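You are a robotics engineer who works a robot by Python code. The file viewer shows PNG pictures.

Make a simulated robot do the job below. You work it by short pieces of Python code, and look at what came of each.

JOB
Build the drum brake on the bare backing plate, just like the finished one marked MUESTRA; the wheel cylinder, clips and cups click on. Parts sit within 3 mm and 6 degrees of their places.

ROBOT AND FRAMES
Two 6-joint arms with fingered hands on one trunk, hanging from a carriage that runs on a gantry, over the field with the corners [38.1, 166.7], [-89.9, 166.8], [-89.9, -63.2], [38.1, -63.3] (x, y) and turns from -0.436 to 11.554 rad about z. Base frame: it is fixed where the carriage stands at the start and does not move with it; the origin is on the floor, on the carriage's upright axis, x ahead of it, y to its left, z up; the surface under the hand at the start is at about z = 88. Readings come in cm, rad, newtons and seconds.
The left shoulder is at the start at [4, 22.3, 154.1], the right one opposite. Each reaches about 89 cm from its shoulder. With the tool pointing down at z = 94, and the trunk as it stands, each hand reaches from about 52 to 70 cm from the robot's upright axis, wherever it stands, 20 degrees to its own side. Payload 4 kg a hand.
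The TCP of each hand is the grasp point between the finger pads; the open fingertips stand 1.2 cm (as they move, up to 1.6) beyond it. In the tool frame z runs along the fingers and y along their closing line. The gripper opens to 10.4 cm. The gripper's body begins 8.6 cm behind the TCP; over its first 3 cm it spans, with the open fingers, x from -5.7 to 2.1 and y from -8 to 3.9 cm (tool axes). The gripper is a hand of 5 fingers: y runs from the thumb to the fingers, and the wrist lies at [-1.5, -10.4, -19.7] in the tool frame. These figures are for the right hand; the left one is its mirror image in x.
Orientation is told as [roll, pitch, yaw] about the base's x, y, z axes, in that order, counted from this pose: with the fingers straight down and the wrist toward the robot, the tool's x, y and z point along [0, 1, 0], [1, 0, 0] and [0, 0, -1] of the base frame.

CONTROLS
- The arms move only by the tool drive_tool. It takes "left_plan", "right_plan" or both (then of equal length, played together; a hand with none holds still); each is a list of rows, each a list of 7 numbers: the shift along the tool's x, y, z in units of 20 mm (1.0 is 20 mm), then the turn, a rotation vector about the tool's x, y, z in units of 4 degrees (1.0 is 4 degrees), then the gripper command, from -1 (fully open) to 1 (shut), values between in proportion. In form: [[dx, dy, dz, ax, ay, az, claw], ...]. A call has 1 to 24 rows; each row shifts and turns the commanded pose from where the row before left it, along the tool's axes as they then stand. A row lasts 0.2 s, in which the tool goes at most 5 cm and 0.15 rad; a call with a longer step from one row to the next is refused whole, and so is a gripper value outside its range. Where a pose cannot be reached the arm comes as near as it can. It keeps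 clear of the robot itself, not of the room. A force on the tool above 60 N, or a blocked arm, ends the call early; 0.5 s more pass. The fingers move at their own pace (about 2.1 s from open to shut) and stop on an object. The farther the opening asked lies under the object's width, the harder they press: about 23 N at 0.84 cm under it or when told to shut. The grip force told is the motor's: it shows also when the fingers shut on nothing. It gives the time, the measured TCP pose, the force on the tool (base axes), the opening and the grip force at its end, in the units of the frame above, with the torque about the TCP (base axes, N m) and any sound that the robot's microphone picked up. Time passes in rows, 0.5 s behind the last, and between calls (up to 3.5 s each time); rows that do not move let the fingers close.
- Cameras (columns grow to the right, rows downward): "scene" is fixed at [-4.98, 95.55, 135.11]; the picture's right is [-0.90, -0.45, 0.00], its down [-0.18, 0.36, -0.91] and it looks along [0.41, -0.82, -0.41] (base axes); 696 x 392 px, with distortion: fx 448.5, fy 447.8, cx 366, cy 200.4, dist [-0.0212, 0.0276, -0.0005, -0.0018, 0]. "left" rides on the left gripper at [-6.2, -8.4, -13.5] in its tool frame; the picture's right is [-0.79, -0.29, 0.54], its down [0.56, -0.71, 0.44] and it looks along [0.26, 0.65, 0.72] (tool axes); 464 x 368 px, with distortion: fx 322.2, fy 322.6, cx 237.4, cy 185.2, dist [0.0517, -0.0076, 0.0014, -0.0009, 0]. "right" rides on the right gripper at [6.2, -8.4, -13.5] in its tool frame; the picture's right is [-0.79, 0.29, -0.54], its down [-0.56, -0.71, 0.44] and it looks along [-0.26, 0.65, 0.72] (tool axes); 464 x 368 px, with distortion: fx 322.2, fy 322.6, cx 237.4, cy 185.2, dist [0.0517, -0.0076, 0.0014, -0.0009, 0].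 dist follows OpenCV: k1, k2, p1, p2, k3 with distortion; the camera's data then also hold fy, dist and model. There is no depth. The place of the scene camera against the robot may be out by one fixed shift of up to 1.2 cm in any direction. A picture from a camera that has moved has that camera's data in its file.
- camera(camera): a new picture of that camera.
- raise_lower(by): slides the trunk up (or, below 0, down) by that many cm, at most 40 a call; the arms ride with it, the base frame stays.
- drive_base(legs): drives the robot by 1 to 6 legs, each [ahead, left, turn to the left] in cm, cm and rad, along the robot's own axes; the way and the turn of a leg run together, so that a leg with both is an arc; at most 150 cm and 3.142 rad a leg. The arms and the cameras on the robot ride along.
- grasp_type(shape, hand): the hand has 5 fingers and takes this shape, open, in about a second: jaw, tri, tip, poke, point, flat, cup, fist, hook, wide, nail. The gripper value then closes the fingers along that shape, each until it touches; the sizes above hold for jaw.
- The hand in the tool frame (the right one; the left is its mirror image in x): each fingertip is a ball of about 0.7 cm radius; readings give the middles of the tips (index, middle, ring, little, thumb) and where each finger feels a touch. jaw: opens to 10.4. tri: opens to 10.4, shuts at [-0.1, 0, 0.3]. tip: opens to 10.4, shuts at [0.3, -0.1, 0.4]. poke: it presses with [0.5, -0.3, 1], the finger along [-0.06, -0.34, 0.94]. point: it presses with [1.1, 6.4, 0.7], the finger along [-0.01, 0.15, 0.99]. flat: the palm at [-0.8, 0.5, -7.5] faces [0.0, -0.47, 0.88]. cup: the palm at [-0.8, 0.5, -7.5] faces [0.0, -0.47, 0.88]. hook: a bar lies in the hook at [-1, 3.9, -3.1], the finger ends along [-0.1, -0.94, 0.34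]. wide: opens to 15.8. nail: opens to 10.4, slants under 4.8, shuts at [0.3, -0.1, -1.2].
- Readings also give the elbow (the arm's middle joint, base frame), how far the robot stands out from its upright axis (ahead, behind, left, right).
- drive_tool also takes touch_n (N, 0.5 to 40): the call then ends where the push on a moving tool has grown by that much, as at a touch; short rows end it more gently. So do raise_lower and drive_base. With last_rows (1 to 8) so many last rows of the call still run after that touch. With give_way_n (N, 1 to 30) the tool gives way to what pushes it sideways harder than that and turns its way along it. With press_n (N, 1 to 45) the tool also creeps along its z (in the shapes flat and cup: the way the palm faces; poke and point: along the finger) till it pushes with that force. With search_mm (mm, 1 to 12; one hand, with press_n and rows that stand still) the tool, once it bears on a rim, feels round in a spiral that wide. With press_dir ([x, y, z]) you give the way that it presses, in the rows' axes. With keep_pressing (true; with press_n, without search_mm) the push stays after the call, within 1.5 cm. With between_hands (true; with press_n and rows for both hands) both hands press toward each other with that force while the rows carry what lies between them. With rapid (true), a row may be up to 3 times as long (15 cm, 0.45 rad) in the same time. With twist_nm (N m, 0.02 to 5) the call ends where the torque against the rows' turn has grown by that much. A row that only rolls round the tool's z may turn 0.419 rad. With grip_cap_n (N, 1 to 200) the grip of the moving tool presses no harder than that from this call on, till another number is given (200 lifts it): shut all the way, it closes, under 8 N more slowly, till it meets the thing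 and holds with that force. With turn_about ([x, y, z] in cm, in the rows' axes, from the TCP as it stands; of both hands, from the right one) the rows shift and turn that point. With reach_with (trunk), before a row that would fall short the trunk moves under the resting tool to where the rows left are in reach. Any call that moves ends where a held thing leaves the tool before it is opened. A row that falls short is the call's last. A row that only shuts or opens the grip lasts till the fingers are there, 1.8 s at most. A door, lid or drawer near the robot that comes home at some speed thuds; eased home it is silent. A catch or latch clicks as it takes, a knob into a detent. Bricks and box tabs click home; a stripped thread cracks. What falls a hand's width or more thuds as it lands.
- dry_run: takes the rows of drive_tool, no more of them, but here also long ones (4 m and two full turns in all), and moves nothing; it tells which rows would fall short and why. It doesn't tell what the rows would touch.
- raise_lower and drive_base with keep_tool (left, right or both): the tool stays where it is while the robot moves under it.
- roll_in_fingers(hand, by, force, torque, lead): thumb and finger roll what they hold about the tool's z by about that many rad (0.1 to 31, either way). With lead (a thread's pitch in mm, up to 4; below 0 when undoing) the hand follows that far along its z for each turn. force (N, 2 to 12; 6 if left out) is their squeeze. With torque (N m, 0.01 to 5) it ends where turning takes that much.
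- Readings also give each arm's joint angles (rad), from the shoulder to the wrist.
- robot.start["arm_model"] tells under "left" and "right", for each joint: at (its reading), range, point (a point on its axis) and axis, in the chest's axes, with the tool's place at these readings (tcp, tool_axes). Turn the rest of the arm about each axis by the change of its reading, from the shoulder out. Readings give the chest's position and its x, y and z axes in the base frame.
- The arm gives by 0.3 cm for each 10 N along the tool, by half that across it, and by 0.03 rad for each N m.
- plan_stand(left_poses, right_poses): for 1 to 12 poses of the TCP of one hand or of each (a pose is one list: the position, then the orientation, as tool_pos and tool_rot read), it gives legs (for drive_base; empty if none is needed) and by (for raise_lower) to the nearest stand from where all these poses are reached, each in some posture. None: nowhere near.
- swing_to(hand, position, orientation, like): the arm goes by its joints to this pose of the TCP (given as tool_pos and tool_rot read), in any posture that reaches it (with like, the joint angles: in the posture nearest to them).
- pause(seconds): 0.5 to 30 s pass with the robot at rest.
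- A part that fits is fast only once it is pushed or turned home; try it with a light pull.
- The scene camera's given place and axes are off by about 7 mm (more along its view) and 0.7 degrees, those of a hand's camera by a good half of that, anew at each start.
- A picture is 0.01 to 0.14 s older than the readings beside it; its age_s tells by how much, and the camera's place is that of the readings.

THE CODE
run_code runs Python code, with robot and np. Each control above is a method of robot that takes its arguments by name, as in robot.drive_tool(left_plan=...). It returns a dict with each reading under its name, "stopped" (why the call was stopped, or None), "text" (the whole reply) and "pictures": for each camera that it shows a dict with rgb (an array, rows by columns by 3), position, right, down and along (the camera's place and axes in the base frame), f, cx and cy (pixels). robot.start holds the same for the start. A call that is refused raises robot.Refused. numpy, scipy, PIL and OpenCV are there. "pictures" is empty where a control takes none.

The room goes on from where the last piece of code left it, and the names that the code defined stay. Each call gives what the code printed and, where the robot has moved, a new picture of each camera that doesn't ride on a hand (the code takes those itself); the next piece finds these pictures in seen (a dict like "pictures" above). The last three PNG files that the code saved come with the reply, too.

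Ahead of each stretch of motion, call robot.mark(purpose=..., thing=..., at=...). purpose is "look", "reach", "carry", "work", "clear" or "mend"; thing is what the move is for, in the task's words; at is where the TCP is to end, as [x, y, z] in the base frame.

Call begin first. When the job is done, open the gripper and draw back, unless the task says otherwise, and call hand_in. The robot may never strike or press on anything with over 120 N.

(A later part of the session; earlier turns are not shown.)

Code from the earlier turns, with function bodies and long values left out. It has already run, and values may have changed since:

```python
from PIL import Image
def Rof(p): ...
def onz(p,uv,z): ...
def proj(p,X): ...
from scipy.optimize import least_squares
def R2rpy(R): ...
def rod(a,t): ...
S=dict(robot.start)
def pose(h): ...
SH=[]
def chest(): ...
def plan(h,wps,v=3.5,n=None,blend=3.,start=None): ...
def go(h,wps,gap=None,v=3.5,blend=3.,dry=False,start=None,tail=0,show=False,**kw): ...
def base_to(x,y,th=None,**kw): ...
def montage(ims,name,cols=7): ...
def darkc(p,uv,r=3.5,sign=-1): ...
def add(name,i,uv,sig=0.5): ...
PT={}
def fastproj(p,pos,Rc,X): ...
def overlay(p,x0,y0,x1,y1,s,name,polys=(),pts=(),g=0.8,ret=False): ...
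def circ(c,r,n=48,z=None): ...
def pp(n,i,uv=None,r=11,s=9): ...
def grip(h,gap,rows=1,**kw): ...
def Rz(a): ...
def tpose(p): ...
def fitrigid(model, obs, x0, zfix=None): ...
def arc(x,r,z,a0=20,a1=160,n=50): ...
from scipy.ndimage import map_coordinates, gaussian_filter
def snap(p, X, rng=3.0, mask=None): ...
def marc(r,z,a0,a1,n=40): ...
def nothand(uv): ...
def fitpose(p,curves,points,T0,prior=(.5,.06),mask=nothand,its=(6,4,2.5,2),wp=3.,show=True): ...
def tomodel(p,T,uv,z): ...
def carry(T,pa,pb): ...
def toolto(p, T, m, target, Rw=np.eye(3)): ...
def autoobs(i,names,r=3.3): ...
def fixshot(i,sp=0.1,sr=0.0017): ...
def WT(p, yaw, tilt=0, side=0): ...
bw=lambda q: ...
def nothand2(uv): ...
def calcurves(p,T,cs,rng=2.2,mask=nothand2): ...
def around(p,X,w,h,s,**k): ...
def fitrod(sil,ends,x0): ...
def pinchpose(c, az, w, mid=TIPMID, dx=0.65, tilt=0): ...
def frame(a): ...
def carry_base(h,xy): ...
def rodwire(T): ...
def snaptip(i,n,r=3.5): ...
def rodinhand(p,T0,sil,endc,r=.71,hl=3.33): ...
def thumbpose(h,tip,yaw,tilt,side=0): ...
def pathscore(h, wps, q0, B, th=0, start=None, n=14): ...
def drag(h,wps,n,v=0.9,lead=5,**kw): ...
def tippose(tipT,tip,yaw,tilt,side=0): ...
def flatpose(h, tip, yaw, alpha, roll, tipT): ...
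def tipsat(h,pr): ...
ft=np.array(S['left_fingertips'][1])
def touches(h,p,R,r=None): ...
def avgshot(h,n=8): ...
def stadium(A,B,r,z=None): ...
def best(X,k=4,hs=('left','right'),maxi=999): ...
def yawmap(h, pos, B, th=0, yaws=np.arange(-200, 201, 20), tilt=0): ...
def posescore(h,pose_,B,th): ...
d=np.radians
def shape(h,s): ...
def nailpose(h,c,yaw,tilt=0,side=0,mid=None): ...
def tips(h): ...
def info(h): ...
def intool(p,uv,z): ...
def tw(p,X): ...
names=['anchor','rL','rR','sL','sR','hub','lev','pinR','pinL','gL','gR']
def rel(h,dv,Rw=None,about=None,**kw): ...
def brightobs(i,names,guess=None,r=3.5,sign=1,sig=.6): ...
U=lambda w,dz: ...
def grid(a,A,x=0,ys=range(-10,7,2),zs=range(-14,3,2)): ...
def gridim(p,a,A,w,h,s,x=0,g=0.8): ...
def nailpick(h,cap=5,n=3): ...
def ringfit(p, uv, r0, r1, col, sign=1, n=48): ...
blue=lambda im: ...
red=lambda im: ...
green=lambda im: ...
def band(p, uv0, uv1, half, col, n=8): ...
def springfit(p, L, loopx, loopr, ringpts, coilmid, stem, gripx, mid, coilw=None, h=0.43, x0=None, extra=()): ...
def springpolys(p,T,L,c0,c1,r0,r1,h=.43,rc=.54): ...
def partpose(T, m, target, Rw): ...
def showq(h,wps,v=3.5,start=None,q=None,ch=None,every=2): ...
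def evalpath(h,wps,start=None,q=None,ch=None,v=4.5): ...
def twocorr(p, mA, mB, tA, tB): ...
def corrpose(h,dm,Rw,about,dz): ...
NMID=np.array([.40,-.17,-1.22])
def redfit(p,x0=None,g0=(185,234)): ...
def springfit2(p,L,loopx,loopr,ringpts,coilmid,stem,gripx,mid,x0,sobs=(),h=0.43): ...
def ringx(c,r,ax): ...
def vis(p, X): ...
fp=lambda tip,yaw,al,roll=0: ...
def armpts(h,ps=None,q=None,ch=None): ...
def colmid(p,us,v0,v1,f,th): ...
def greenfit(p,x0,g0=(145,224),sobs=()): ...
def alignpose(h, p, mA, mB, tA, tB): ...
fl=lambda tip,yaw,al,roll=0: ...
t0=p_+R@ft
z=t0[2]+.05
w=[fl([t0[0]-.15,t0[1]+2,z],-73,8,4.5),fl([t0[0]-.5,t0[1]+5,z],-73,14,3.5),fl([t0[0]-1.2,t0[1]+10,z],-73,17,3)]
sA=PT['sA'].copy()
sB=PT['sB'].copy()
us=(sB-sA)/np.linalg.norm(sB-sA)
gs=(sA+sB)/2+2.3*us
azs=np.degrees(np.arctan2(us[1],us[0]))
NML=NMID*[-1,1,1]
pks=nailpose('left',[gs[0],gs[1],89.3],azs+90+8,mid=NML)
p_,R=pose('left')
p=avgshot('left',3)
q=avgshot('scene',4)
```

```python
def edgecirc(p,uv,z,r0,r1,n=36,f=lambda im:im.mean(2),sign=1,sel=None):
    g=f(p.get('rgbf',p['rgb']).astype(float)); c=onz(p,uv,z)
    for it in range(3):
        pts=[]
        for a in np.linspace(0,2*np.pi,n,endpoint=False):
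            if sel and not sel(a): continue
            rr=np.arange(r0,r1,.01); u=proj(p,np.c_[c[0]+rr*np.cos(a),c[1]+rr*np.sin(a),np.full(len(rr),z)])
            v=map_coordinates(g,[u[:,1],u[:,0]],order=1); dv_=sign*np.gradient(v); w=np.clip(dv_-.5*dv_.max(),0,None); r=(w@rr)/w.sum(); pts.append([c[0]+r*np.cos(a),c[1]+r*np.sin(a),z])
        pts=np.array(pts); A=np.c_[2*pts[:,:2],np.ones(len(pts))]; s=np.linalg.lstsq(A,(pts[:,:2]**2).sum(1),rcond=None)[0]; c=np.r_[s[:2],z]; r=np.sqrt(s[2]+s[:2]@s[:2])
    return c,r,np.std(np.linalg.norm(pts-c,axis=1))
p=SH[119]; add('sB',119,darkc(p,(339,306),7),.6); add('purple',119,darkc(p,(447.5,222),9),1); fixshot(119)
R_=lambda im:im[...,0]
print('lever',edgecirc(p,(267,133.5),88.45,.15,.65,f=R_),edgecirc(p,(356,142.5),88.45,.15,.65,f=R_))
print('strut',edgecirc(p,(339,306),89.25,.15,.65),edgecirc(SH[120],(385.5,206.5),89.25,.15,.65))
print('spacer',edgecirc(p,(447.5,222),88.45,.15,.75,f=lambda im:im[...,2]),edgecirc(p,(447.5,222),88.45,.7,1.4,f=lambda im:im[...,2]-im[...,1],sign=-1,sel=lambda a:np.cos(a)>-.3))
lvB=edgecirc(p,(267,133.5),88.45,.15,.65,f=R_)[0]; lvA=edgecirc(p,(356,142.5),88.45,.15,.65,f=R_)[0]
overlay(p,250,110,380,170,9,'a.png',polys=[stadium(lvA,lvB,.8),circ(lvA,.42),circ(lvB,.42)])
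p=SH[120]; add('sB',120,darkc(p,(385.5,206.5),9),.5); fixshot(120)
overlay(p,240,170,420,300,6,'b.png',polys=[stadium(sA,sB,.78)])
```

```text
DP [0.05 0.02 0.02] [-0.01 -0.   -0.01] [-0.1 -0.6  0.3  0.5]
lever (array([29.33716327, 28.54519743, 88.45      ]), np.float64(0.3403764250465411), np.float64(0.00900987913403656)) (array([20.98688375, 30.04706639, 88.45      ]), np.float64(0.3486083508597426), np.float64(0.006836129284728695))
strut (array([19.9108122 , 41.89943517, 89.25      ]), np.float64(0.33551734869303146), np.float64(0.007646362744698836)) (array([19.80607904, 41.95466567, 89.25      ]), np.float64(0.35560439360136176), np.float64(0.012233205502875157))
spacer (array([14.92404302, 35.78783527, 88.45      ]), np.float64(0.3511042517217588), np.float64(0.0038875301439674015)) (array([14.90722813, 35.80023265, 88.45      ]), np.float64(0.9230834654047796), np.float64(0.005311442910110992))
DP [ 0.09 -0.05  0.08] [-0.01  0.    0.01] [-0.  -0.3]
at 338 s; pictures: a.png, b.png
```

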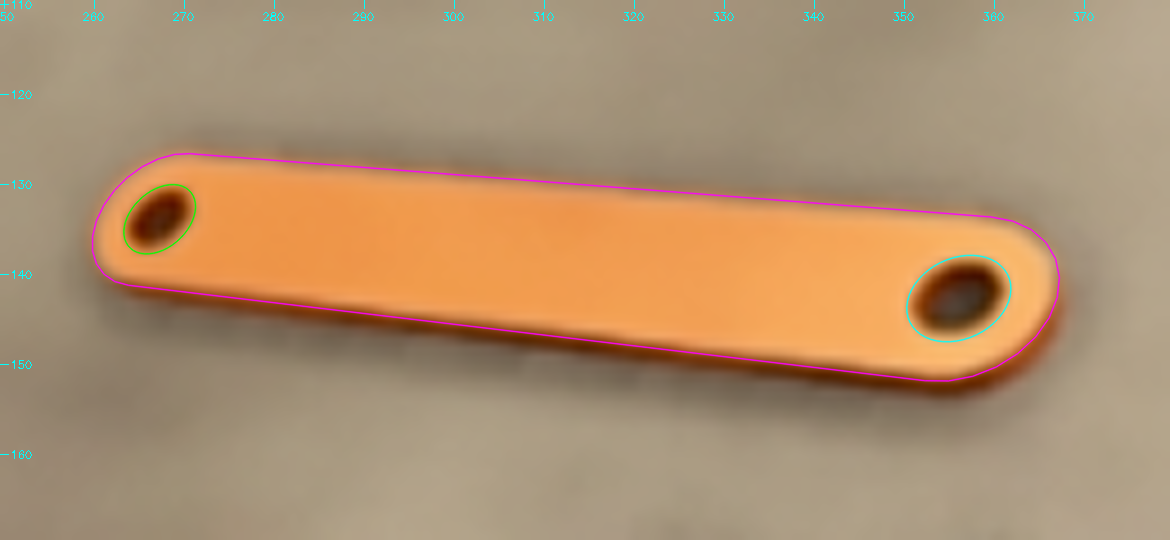

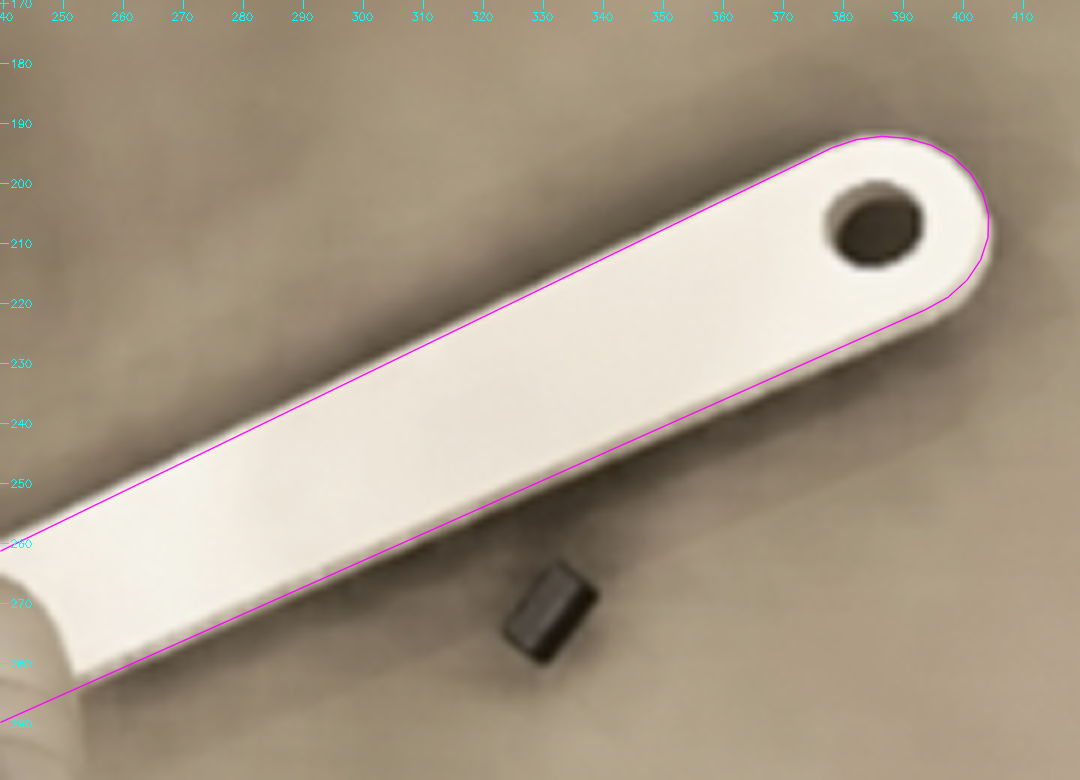

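```python
nn=np.cross(us,[0,0,1.]); nn/=np.linalg.norm(nn); Rt=rod(nn,np.arcsin(us[2])); print((Rt@np.array([us[0],us[1],0])).round(3))
R=Rt@pks[1]; c=np.array([gs[0],gs[1],89.28]); pks2=(c-R@NML,R)
r=go('left',[pks2],v=1.0,touch_n=2.5); info('left')
if not r.get('stopped'):
    grip('left',0,rows=4,grip_cap_n=12); info('left')
p=avgshot('left',2); overlay(p,180,150,464,330,4,'a.png',polys=[stadium(sA,sB,.8)])
```

```text
[-0.515 -0.856  0.039]
left pos [23.8, 48.06, 88.07] rot [-0.034, 0.004, -0.403] F [-0.4, -0.3, 0.3] T [-0.04, -0.01, 0.0] gap 2.94 grip 0.0 t 339.9
{"left joints allow a turn about the tool's z of": [0.0, 0.0]}
idx [25.43 46.46 89.29] thumb [21.82 49.04 89.36] tool [-0.88, 2.12, -1.2] [0.08, -2.21, -1.28]
left pos [23.84, 47.98, 88.26] rot [-0.037, 0.006, -0.403] F [0.7, -0.4, 1.4] T [-0.02, -0.01, 0.01] gap 0.82 grip 12.0 t 342.3
{'left_mean force': [0.11, -0.18, 0.66], 'left_touch': [[-0.33, 0.49, -0.59], None, None, None, [0.06, -0.85, -0.62]], 'right_mean force': [-0.1, -0.18, -0.04], "left joints allow a turn about the tool's z of": [0.0, 0.0]}
idx [24.44 47.07 89.42] thumb [22.62 48.61 89.67] tool [-0.65, 0.9, -1.14] [0.05, -1.38, -1.4]
touch [[24.17, 47.5, 88.86], None, None, None, [23.09, 48.39, 88.88]]
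shot 122 left
at 342 s; pictures: scene, a.png
```

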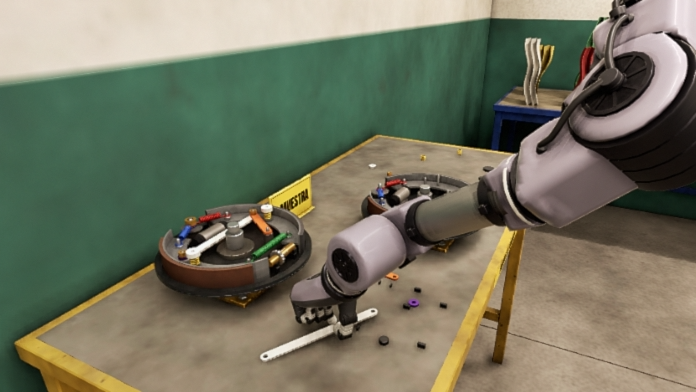

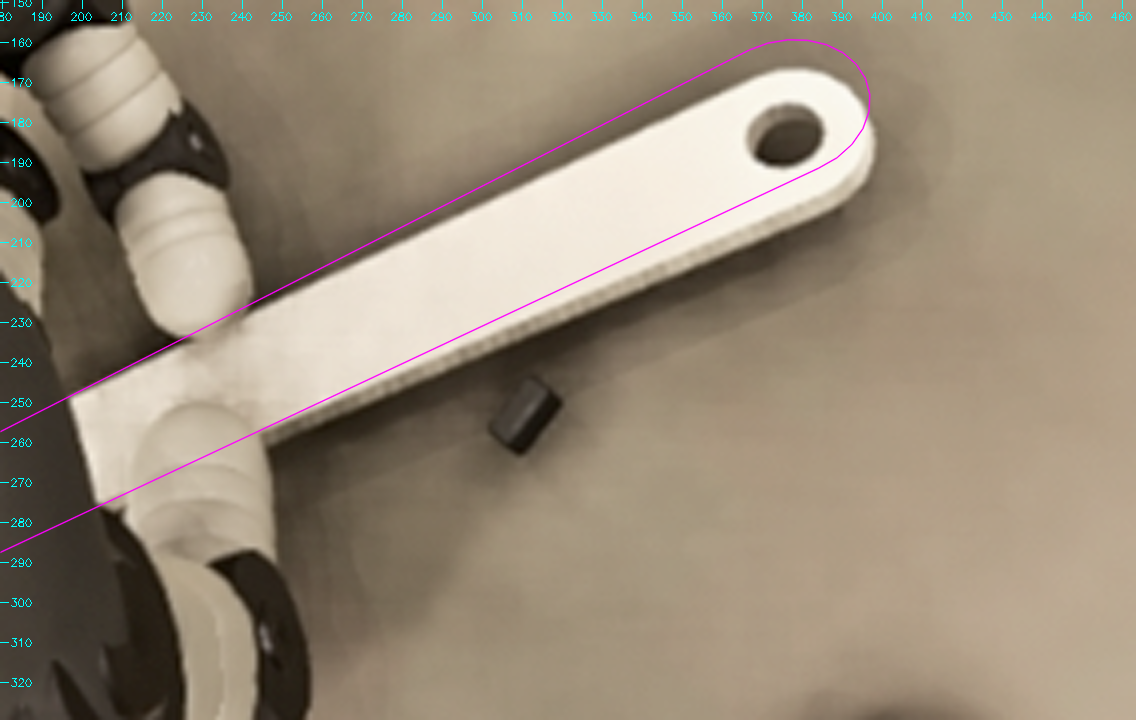

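```python
robot.mark(purpose='carry',thing='strut',at=[26.3,6.8,95.3])
q0=avgshot('scene',3)
rel('left',[0,0,2.4],v=.7); info('left'); print(S['left_joint angles'])
p=avgshot('left',3); overlay(p,80,150,464,368,3,'a.png')
q=avgshot('scene',3); Image.fromarray(np.vstack([overlay(x,250,285,400,370,7,'',ret=True) for x in (q0,q)])).save('c.png')
```

```text
shot 123 scene
left pos [23.78, 47.83, 90.59] rot [-0.037, 0.006, -0.403] F [-0.1, -0.5, -1.1] T [0.02, 0.01, 0.02] gap 0.82 grip 12.4 t 344.0
{'left_touch': [[-0.33, 0.56, -0.55], None, None, None, [-0.1, -0.99, -0.63]], "left joints allow a turn about the tool's z of": [0.0, 0.0]}
idx [24.38 46.92 91.75] thumb [22.56 48.46 92.  ] tool [-0.65, 0.9, -1.14] [0.05, -1.38, -1.4]
touch [[24.18, 47.32, 91.15], None, None, None, [22.84, 48.15, 91.23]]
[-0.703, 0.855, 0.0, 1.691, 0.761, -0.307, 0.093]
shot 124 left
shot 125 scene
at 344 s; pictures: scene, a.png, c.png
```

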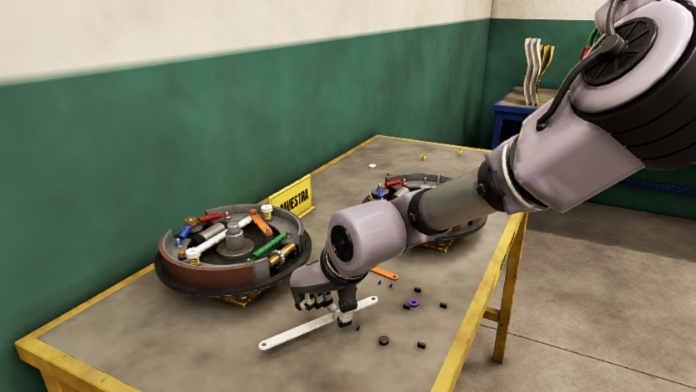

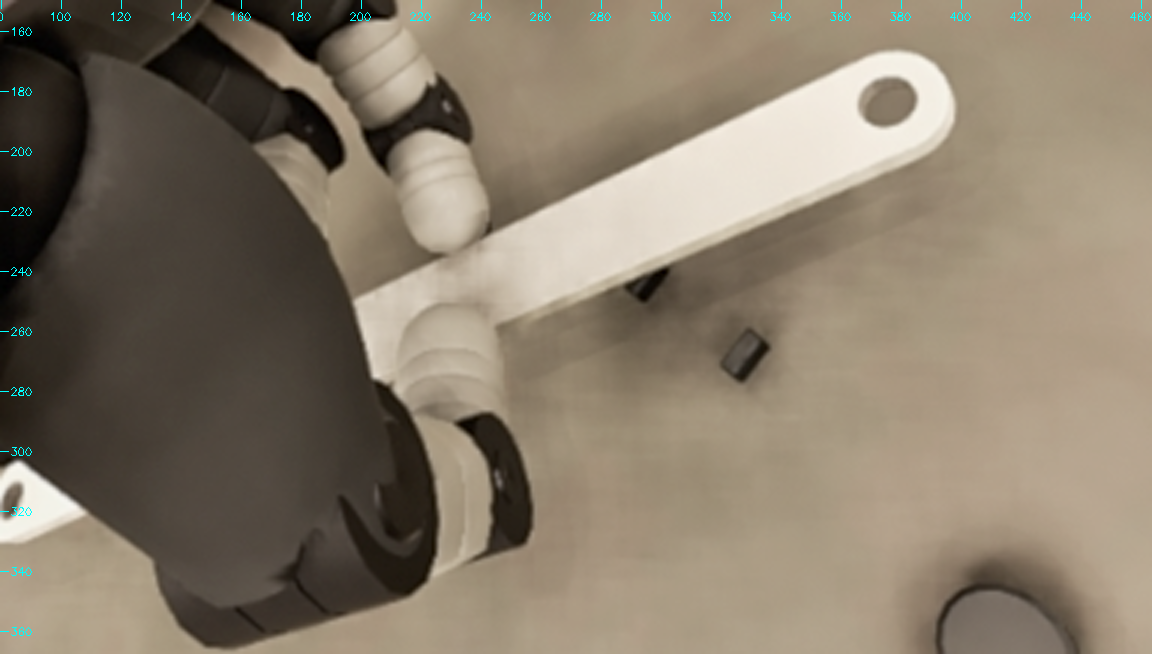

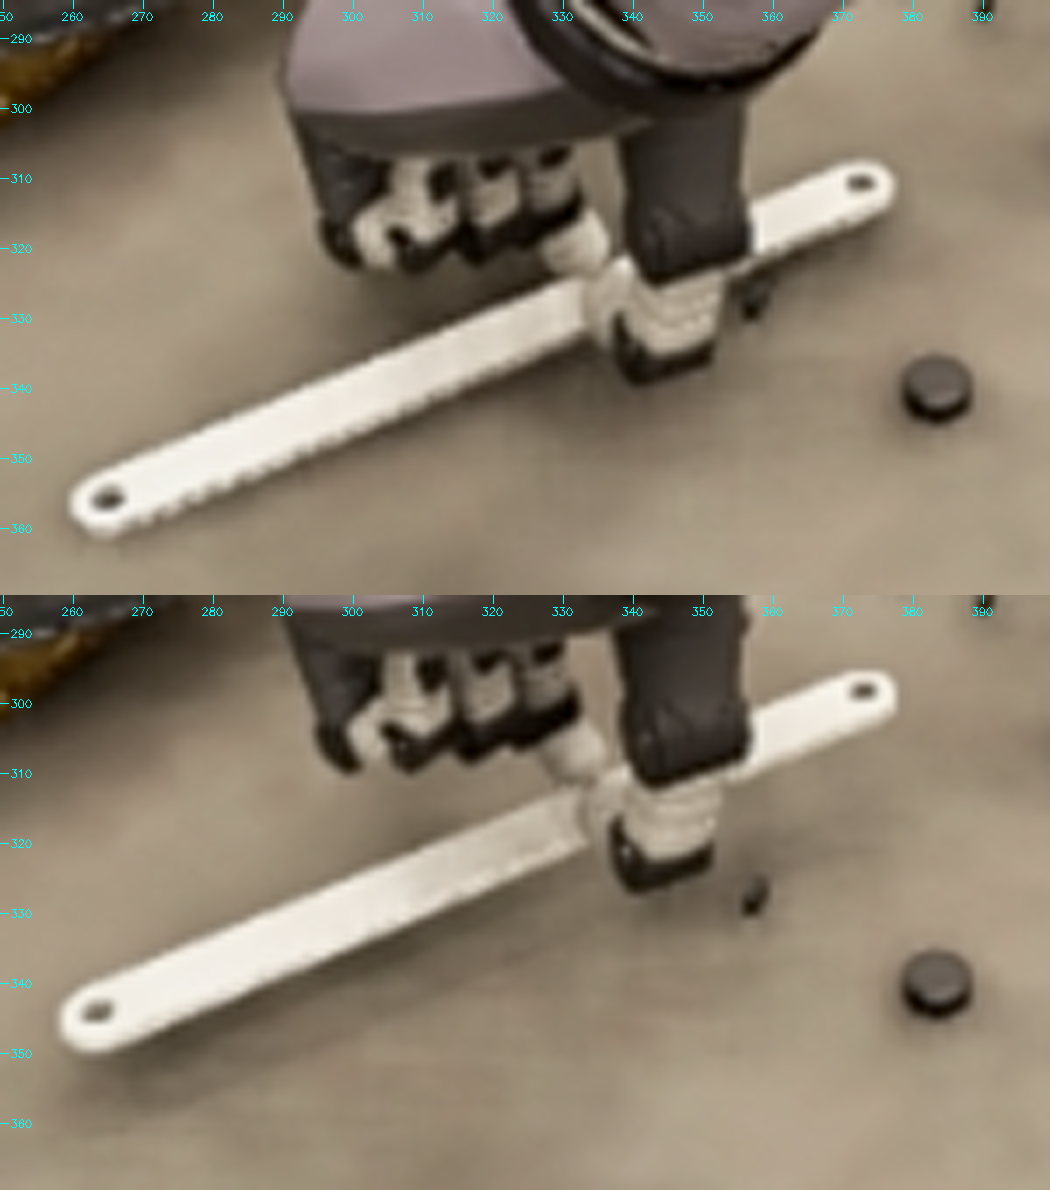

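```python
def barfit(p,L,uvA,uvB,grip_t,zt,sobs=(),sz=.08,spitch=3.):
    # top-face hole centres A,B in the tool frame; grip_t: fraction from A where the top face has tool z = zt
    a,A=tpose(p); pos,Rc=p['position'],Rof(p)
    def f(x):
        PA,PB=x[:3],x[3:]; W_=np.array([PA,PB])@A.T+a; u=fastproj(p,pos,Rc,W_)
        r=[(u[0]-uvA)/.4,(u[1]-uvB)/.4,[(np.linalg.norm(PA-PB)-L)/.03,(PA[2]+(PB[2]-PA[2])*grip_t-zt)/sz,(PA[2]-PB[2])/L/d(spitch)]]
        for q,k,uv,sg in sobs: r.append((proj(q,W_[k])-uv)/sg)
        return np.concatenate(r)
    s=least_squares(f,np.r_[intool(p,uvA,zt),intool(p,uvB,zt)]); print('A',s.x[:3].round(2),'B',s.x[3:].round(2),'res',s.fun.round(1))
    return s.x[:3],s.x[3:]
def holeuv(p,uv,z,r=.36,f=lambda im:im.mean(2),sign=1):
    c,rr,sd=edgecirc(p,uv,z,r*.45,r*1.7,f=f,sign=sign); print('hole r',round(rr,3),round(sd,3)); return proj(p,c)
p=SH[124]; q=SH[125]
uB=holeuv(p,(375.5,183),91.7); uA=holeuv(p,(84,316),90.9); print(uB,uA)
sob=[(q,0,darkc(q,(373,298.3),2.2)-[.1,.1],.5),(q,1,darkc(q,(263.5,344),2.4),.5)]
mB_,mA_=barfit(p,18.45,uB,uA,6.9/18.45,-.8,sob)   # first = end for sR
print(tw(p,mB_).round(2),tw(p,mA_).round(2))
def barT(m0,m1):
    x=(m1-m0)/np.linalg.norm(m1-m0); z=np.array([0,0,-1.]); z-=x*(x@z); z/=np.linalg.norm(z); return m0,np.c_[x,np.cross(z,x),z]
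Ts=barT(mB_,mA_); sL=PT['sL'].copy(); sR=PT['sR'].copy(); print(sL,sR,np.linalg.norm(sL-sR))
az=np.arctan2(*(sL-sR)[1::-1]); u=np.array([np.cos(az),np.sin(az),0]); sm_=(sL+sR)/2
Rw=rod(u,d(-4))@Rz(az); hv=partpose(Ts,[9.225,0,0],[sm_[0],sm_[1],97.9],Rw); print(hv[0],np.degrees(R2rpy(hv[1])))
for nm,m in (('DIP',[-.8,2.9,-1.45]),('thumbIP',[0,-3.8,-1.9]),('thumbball',[0.05,-1.38,-1.4])): print(nm,(hv[0]+hv[1]@m).round(2))
p_,R=pose('left'); c,H=chest()
for tgt in ([24,36,101],[25,30,101],[26,40,101]):
  for yw in (-23,-5):
    lift=[(p_+[0,-2.5,4],R),WT(tgt,d(yw))]; s0,q0,dq=evalpath('left',lift); print(tgt,yw,round(s0,2),round(dq,2),end=': ')
    for b in ([-19,-8],[-17,-14],[-14,-18]):
        ch=(np.array([b[0],b[1],c[2]]),H); st0=(lift[-1][0]+ch[0]-c,lift[-1][1])
        s2,q2,dq=evalpath('left',[U(hv,3.5),U(hv,-2)],start=st0,q=q0,ch=ch); print(b,round(s2,2),round(dq,2),end=' | ')
    print()
```

```text
hole r 0.371 0.006
hole r 0.318 0.022
[375.23389209 183.39617107] [ 83.3387769 316.3446998]
A [-7.07 -1.64 -0.93] B [11.06  1.7  -0.26] res [-0.3  0.1 -0.2 -0.   0.   1.5 -0.7  1.6 -0.9  0.3 -0.2]
[19.47 42.09 91.9 ] [29.66 57.42 90.57]
[26.30274032 18.05195038 96.79624514] [26.16991952 -0.39644921 96.84991526] 18.448955774026395
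[26.59624684  6.8810174  97.25948723] [ 1.30051886 -4.30688165 10.04683956]
DIP [29.48  6.55 98.9 ]
thumbIP [22.73  6.15 98.87]
thumbball [25.13  6.64 98.55]
[24, 36, 101] -23 0.34 0.21: [-19, -8] 0.26 0.24 | [-17, -14] 0.34 0.18 | [-14, -18] 0.32 0.14 | 
[24, 36, 101] -5 0.34 0.32: [-19, -8] 0.26 0.24 | [-17, -14] 0.34 0.22 | [-14, -18] 0.33 0.15 | 
[25, 30, 101] -23 0.32 0.18: [-19, -8] 0.26 0.18 | [-17, -14] 0.32 0.15 | [-14, -18] 0.32 0.14 | 
[25, 30, 101] -5 0.34 0.22: [-19, -8] 0.26 0.2 | [-17, -14] 0.34 0.14 | [-14, -18] 0.33 0.15 | 
[26, 40, 101] -23 0.3 0.24: [-19, -8] 0.26 0.29 | [-17, -14] 0.36 0.24 | [-14, -18] 0.33 0.2 | 
[26, 40, 101] -5 0.34 0.35: [-19, -8] 0.26 0.25 | [-17, -14] 0.37 0.31 | [-14, -18] 0.34 0.26 |
at 344 s; pictures: none, as the robot has not moved
```

```python
lift=[(p_+[0,-2.5,4],R),WT([25,37,101],d(-12))]
go('left',lift,v=3,blend=2); info('left')
base_to(-17,-14); info('left')
print(evalpath('left',[U(hv,3.5),hv]))
p=avgshot('left',2)
overlay(p,0,0,464,368,2,'a.png',pts=[PT[n] for n in names],polys=[tw(p,stadium(mB_,mA_,.8))])
```

```text
left pos [25.2, 36.95, 101.12] rot [-0.002, 0.0, -0.213] F [0.6, -0.4, -0.6] T [0.01, 0.03, -0.03] gap 0.81 grip 11.9 t 345.9
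{'left_touch': [[-0.28, 0.48, -0.66], None, None, None, [-0.07, -1.1, -0.59]], "left joints allow a turn about the tool's z of": [2.269, -1.92]}
idx [ 25.94  36.13 102.26] thumb [ 23.86  37.29 102.52] tool [-0.65, 0.9, -1.14] [0.05, -1.38, -1.4]
touch [[25.61, 36.58, 101.78], None, None, None, [24.11, 37.12, 101.71]]
left pos [26.89, 13.76, 100.99] rot [-0.001, 0.002, -0.207] F [0.6, -0.1, -0.2] T [-0.02, 0.02, -0.01] gap 0.81 grip 11.7 t 347.9
{'left_touch': [[-0.38, 0.51, -0.58], None, None, None, [-0.03, -1.04, -0.64]]}
idx [ 27.64  12.94 102.13] thumb [ 25.55  14.09 102.39] tool [-0.65, 0.9, -1.14] [0.05, -1.38, -1.4]
touch [[27.31, 13.28, 101.57], None, None, None, [25.87, 13.94, 101.63]]
(np.float64(0.3544154264359487), array([-0.44576459,  0.07297896,  0.        ,  2.00650912, -0.38987168, -0.97791733,  0.69449323]), np.float64(0.23375228032438267))
shot 126 left
at 348 s; pictures: scene, a.png
```

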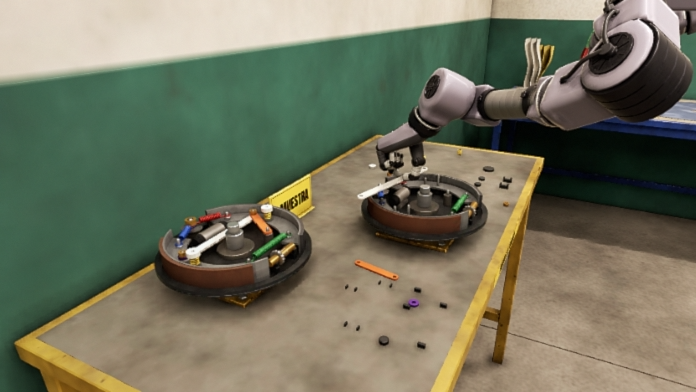

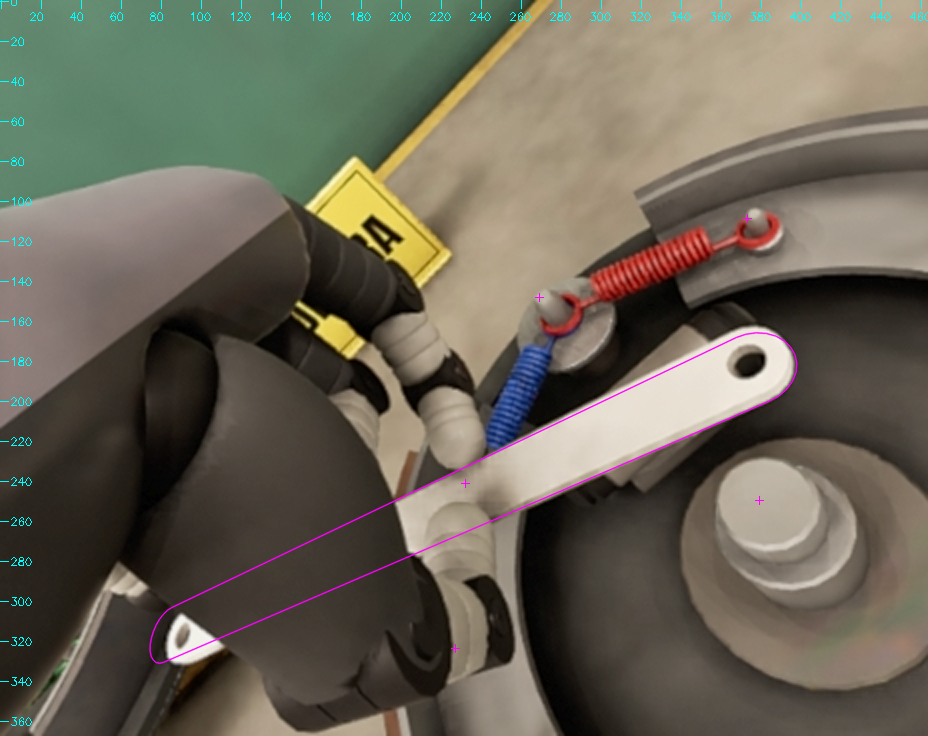

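```python
p=SH[126]
uB=holeuv(p,(373.5,179),102); uA=darkc(p,(90.5,317),5); print(uB,uA)
mB_,mA_=barfit(p,18.45,uB,uA,6.9/18.45,-.72,spitch=10); Ts=barT(mB_,mA_)
hv=partpose(Ts,[9.225,0,0],[sm_[0],sm_[1],98.1],rod([1,0,0],d(1))@Rw); print(hv[0],np.degrees(R2rpy(hv[1])))
go('left',[U(hv,2.2),hv],v=3.2,blend=1.5); info('left')
p=avgshot('left',3); q=avgshot('scene',4)
overlay(p,0,0,464,368,2,'a.png',pts=[PT[n] for n in names],polys=[tw(p,stadium(mB_,mA_,.8))])
overlay(q,360,150,470,230,10,'c.png',polys=[tw(p,stadium(mB_,mA_,.8))],pts=[sL,sR])
```

```text
hole r 0.323 0.033
[374.09517709 181.05208987] [ 90.79622701 318.25398301]
A [-7.07 -1.73 -1.28] B [11.01  1.63  0.22] res [ 0.  -0.  -0.  -0.  -0.   0.  -0.5]
[26.67805231  6.9561051  97.41278251] [ 4.86618048 -4.96113965 10.01119967]
left pos [26.63, 6.97, 97.46] rot [0.084, -0.086, 0.173] F [0.4, 0.5, -0.4] T [-0.04, 0.02, 0.01] gap 0.78 grip 11.9 t 349.7
{'left_touch': [[-0.36, 0.48, -0.58], None, None, None, [-0.05, -0.98, -0.51]], "left joints allow a turn about the tool's z of": [2.618, -1.745]}
idx [27.55  6.38 98.61] thumb [25.17  6.65 98.74] tool [-0.65, 0.9, -1.14] [0.05, -1.38, -1.4]
touch [[27.12, 6.64, 98.05], None, None, None, [25.64, 6.7, 97.88]]
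shot 127 left
shot 128 scene
at 350 s; pictures: scene, a.png, c.png
```

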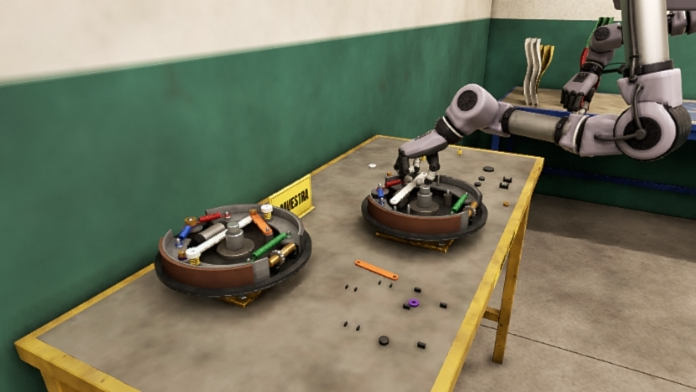

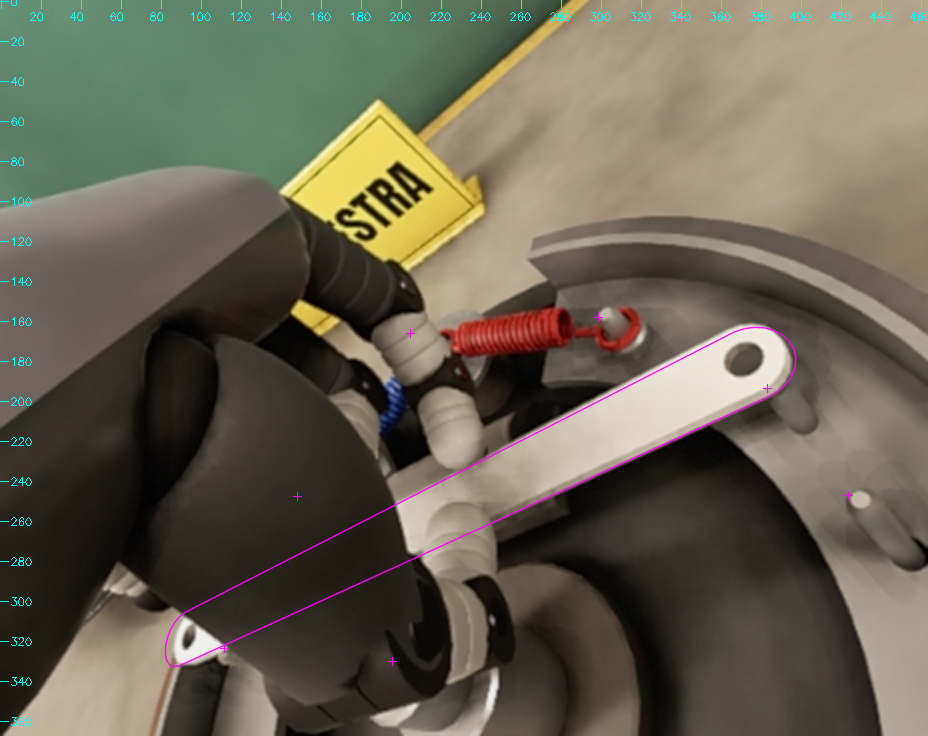

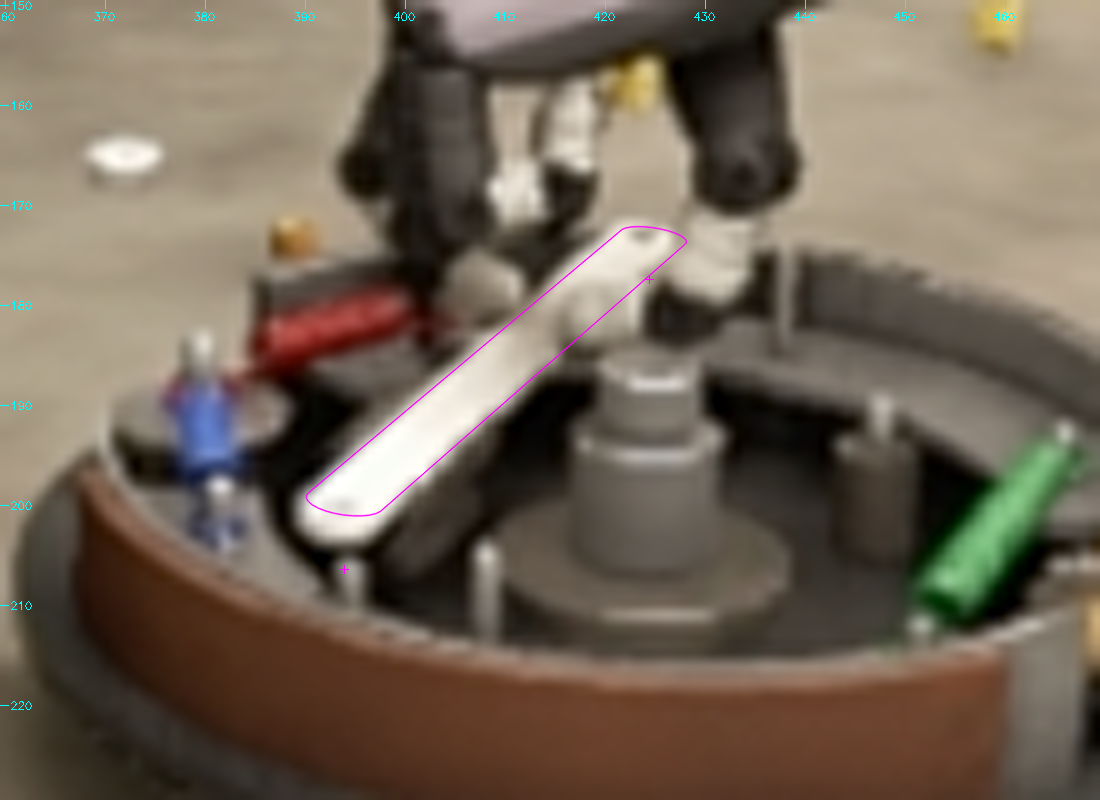

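```python
p=SH[127]; q=SH[128]; i=127
montage([pp('rR',i,r=18,s=9),pp('pinR',i,r=18,s=9),pp('sR',i,(385,196),r=18,s=9),pp('sL',i,r=18,s=9),pp('x',i,(94,318),r=18,s=9),pp('x',i,(371,179),r=18,s=9)],'a.png',3)
Image.fromarray(np.hstack([around(q,sL,24,24,24,pts=[sL],g=1.3),around(q,sR,24,24,24,pts=[sR],g=1.3)])).save('c.png')
```

```text
at 350 s; pictures: a.png, c.png
```

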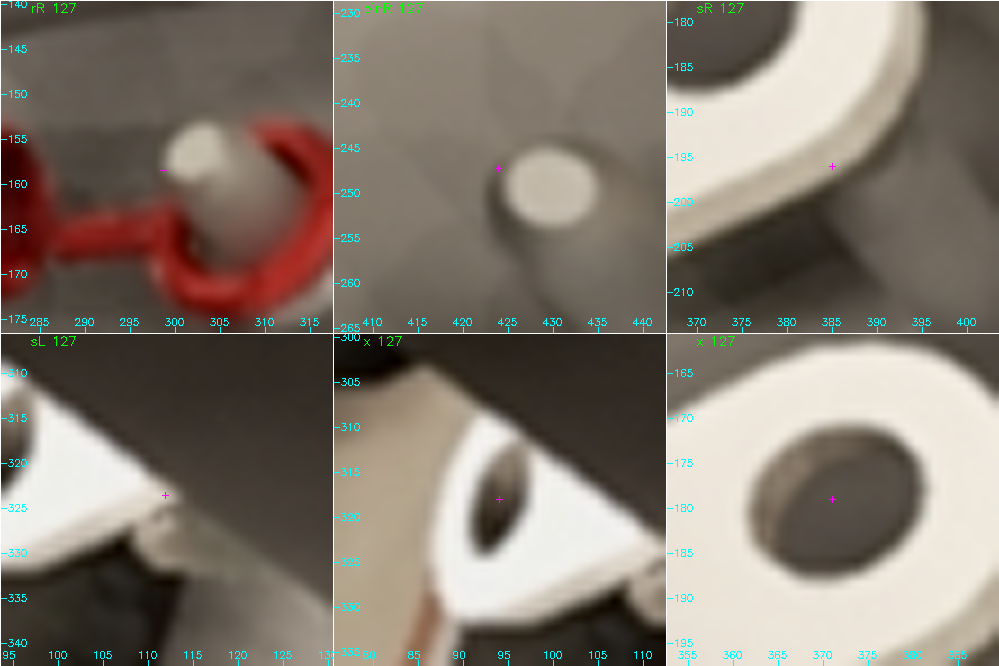

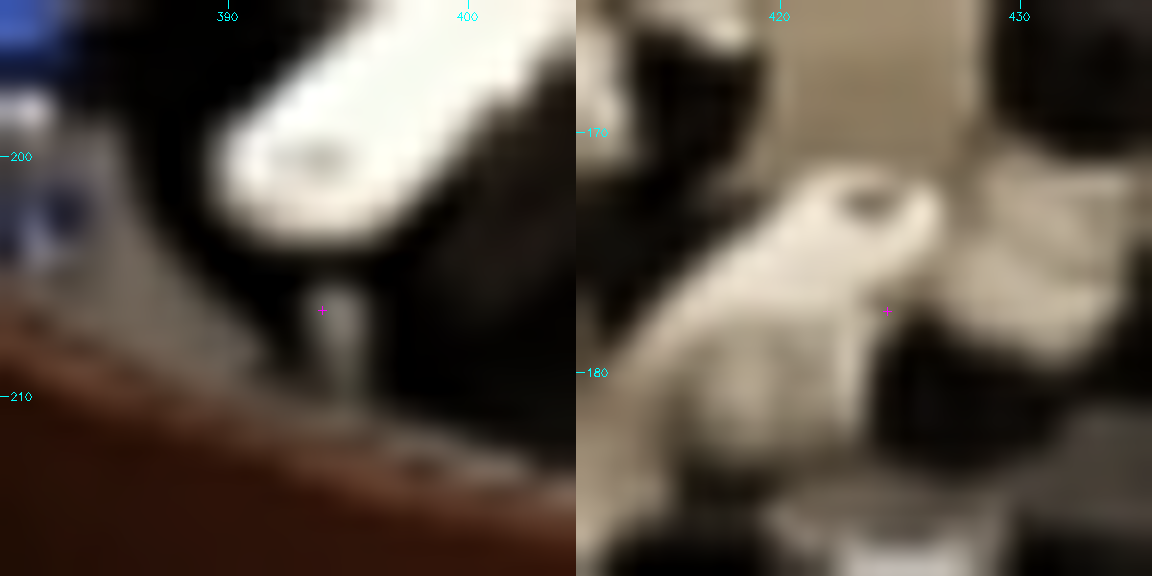

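```python
add('rR',i,(302.3,156.3),.7); add('pinR',i,(429.8,249.3),.5); add('sL',i,(110.8,325.8),1.5)
fixshot(i,sp=.2,sr=.0025)
print([ (n,(darkc(SH[117],proj(SH[117],PT[n])+[.3,.5],1.6,1)-proj(SH[117],PT[n])).round(2)) for n in ('sL','sR','pinL','pinR','rR','lev','anchor')])
SB=np.array([.25,.25])
mB_,mA_=barfit(p,18.45,np.array([371.5,179.2]),np.array([94,317.8]),6.9/18.45,-.72,[(q,0,np.array([423.7,173.0])-SB,.4),(q,1,np.array([393.6,200.2])-SB,.4)],spitch=15)
print(tw(p,mB_).round(2),tw(p,mA_).round(2),sR.round(2),sL.round(2))
overlay(p,350,160,440,270,8,'a.png',polys=[circ(sR,.32,z=95.3),circ(sR,.32,z=96.6),circ(PT['pinR'],.22),circ(PT['pinR'],.27,z=95.3)],g=.55)
```

```text
DP [ 0.13  0.14 -0.08] [-0.    0.01  0.11] [ 0.5 -0.6  0.7 -0.9 -2.1  2.6]
[('sL', array([0.63, 0.46])), ('sR', array([0.5 , 0.37])), ('pinL', array([0.27, 0.81])), ('pinR', array([0.32, 0.68])), ('rR', array([0.47, 0.41])), ('lev', array([0.29, 0.41])), ('anchor', array([0.56, 0.25]))]
A [-7.03 -1.68 -1.42] B [10.99  1.67  0.41] res [ 0.3 -0.4 -0.7  0.  -1.  -0.2 -0.4  1.   0.6 -1.2  2.4]
[26.35 -0.26 98.02] [26.53 18.16 98.05] [26.17 -0.4  96.85] [26.3  18.05 96.8 ]
at 350 s; pictures: a.png
```

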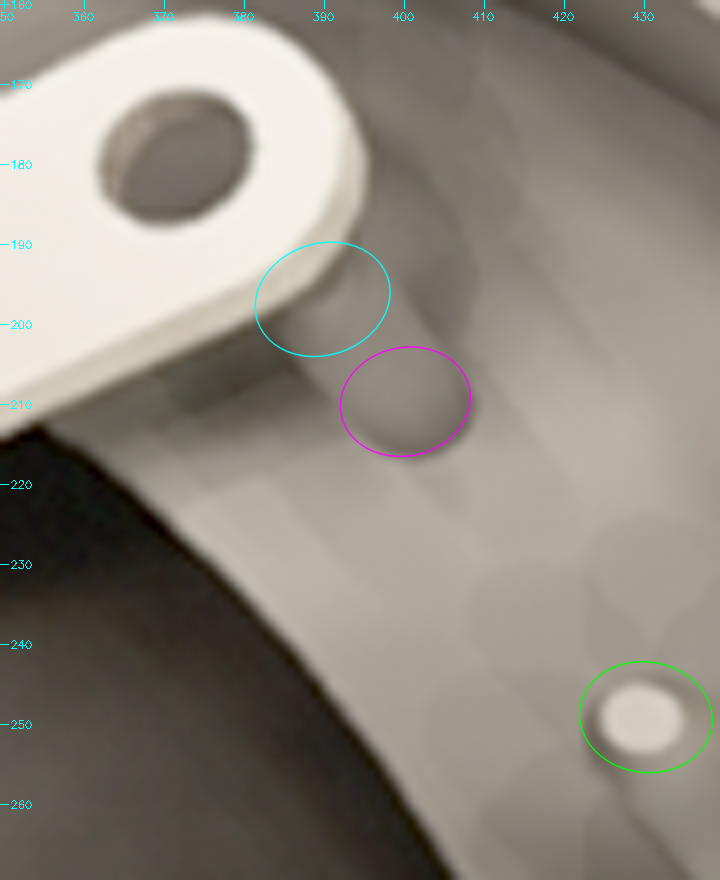

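```python
w=alignpose('left',p,mB_,mA_,[sR[0],sR[1],97.3],[sL[0],sL[1],97.42])
go('left',[w],v=.6,touch_n=2.5); info('left')
p=avgshot('left',3); q=avgshot('scene',4); i=p['i']
montage([pp('rR',i,r=18,s=9),pp('pinR',i,r=18,s=9),pp('x',i,(373,181),r=18,s=9),pp('sL',i,(98,319),r=18,s=9)],'a.png',4)
Image.fromarray(np.hstack([around(q,sL,24,24,24,pts=[sL],g=1.3),around(q,sR,24,24,24,pts=[sR],g=1.3)])).save('c.png')
```

```text
shift [-0.21 -0.12 -0.67] rot [ 0.3 -0.   0.1]
left pos [26.5, 6.86, 96.71] rot [0.084, -0.086, 0.173] F [-0.4, 0.1, -0.6] T [0.01, -0.03, 0.03] gap 0.78 grip 11.6 t 350.5
{'left_touch': [[-0.24, 0.48, -0.61], None, None, None, [-0.11, -0.97, -0.49]], "left joints allow a turn about the tool's z of": [2.618, -1.745]}
idx [27.42  6.27 97.86] thumb [25.04  6.54 97.99] tool [-0.65, 0.9, -1.14] [0.05, -1.38, -1.4]
touch [[26.97, 6.65, 97.34], None, None, None, [25.53, 6.54, 97.1]]
shot 129 left
shot 130 scene
at 351 s; pictures: scene, a.png, c.png
```

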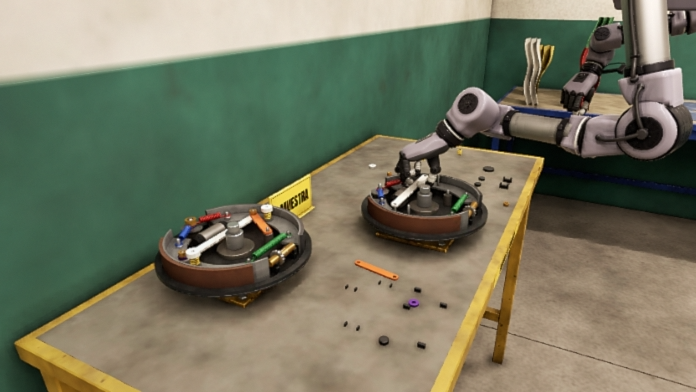

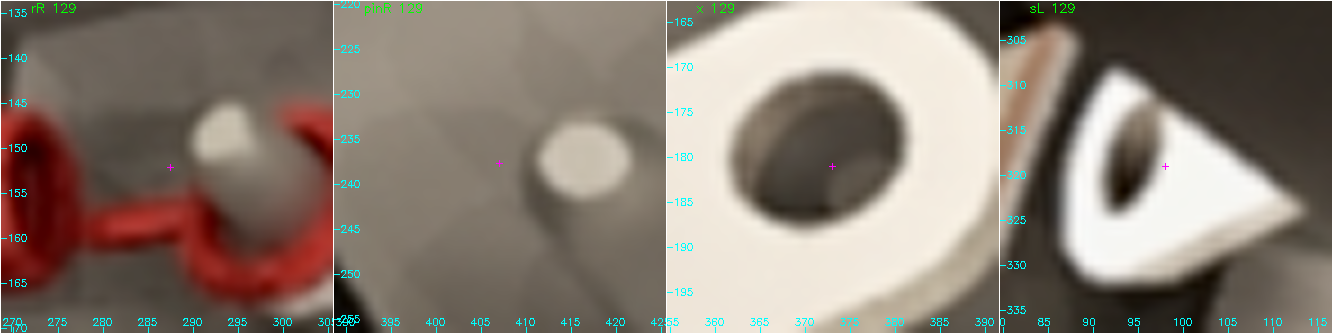

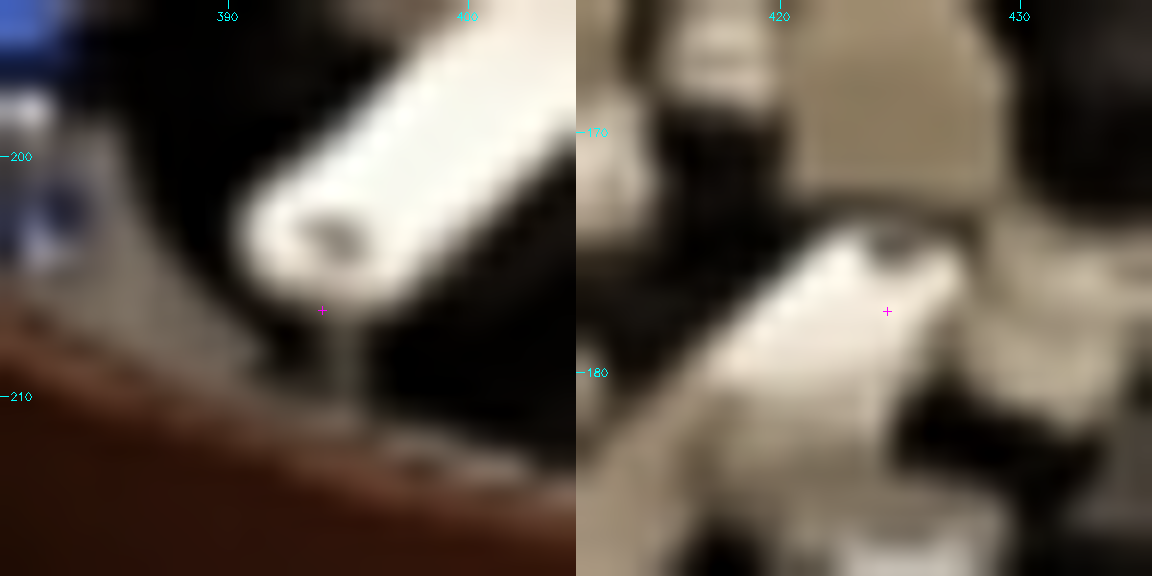

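```python
p=SH[129]; q=SH[130]; i=129
add('rR',i,(293.5,148.7),1.5); add('pinR',i,(416.3,237.3),.5); add('sR',i,(378.3,184.7),1.0)
fixshot(i,sp=.25,sr=.0025)
SB=np.array([.45,.35])
mB_,mA_=barfit(p,18.45,np.array([371.2,178.9]),np.array([94.6,318]),6.9/18.45,-.72,[(q,0,np.array([424.7,174.7])-SB,.4),(q,1,np.array([394.4,203.4])-SB,.4)],spitch=15)
print(tw(p,mB_).round(2),tw(p,mA_).round(2),sR.round(2),sL.round(2))
overlay(p,350,160,400,210,14,'a.png',polys=[circ(sR,.22),circ(tw(p,mB_),.37),circ(tw(p,mB_)-[0,0,.33],.37)],g=.4)
```

```text
DP [0.04 0.24 0.1 ] [0.01 0.01 0.09] [ 0.5 -0.4 -1.3  0.3 -0.6  1.7]
A [-7.03 -1.66 -1.42] B [11.01  1.68  0.48] res [-0.1 -0.4 -0.4 -0.2 -0.3  0.1 -0.4  1.8  1.3  0.3  1.3]
[26.09 -0.39 97.53] [26.29 18.05 97.45] [26.17 -0.4  96.85] [26.3  18.05 96.8 ]
at 351 s; pictures: a.png
```

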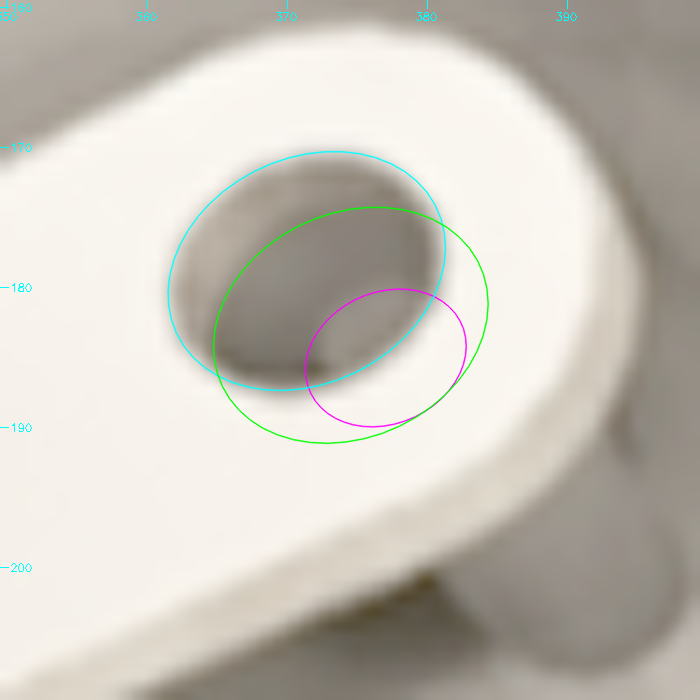

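```python
w=alignpose('left',p,mB_,mA_,[sR[0]-.01,sR[1]-.02,97.3],[sL[0],sL[1]-.02,97.3])
go('left',[w,U(w,-1.05)],v=.3,blend=.1,touch_n=3); info('left')
p=avgshot('left',2); q=avgshot('scene',4); i=p['i']
montage([pp('x',i,(373,181),r=24,s=9),pp('sL',i,(98,319),r=24,s=9)],'a.png',2)
overlay(q,380,160,440,220,14,'c.png',pts=[sL,sR],g=1.2)
```

```text
shift [ 0.04 -0.02 -0.19] rot [ 0.3 -0.   0.2]
STOPPED: stopped in row 7 (left hand): the force on the tool changed by as much as was asked; the commanded pose now lies on the row's line, as far along as the tool got
left pos [26.6, 6.83, 95.63] rot [0.096, -0.084, 0.181] F [0.0, 0.0, 0.2] T [-0.01, -0.01, -0.03] gap 0.75 grip 11.7 t 352.5
{'left_touch': [[-0.3, 0.59, -0.58], None, None, None, [0.04, -1.01, -0.52]], "left joints allow a turn about the tool's z of": [2.618, -1.92], 'stopped in row 7 (left hand)': "the force on the tool changed by as much as was asked; the commanded pose now lies on the row's line, as far along as the tool got"}
idx [27.53  6.23 96.77] thumb [25.1   6.48 96.73] tool [-0.65, 0.9, -1.14] [0.04, -1.44, -1.23]
touch [[27.2, 6.58, 96.23], None, None, None, [25.57, 6.63, 96.06]]
shot 131 left
shot 132 scene
at 352 s; pictures: scene, a.png, c.png
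```

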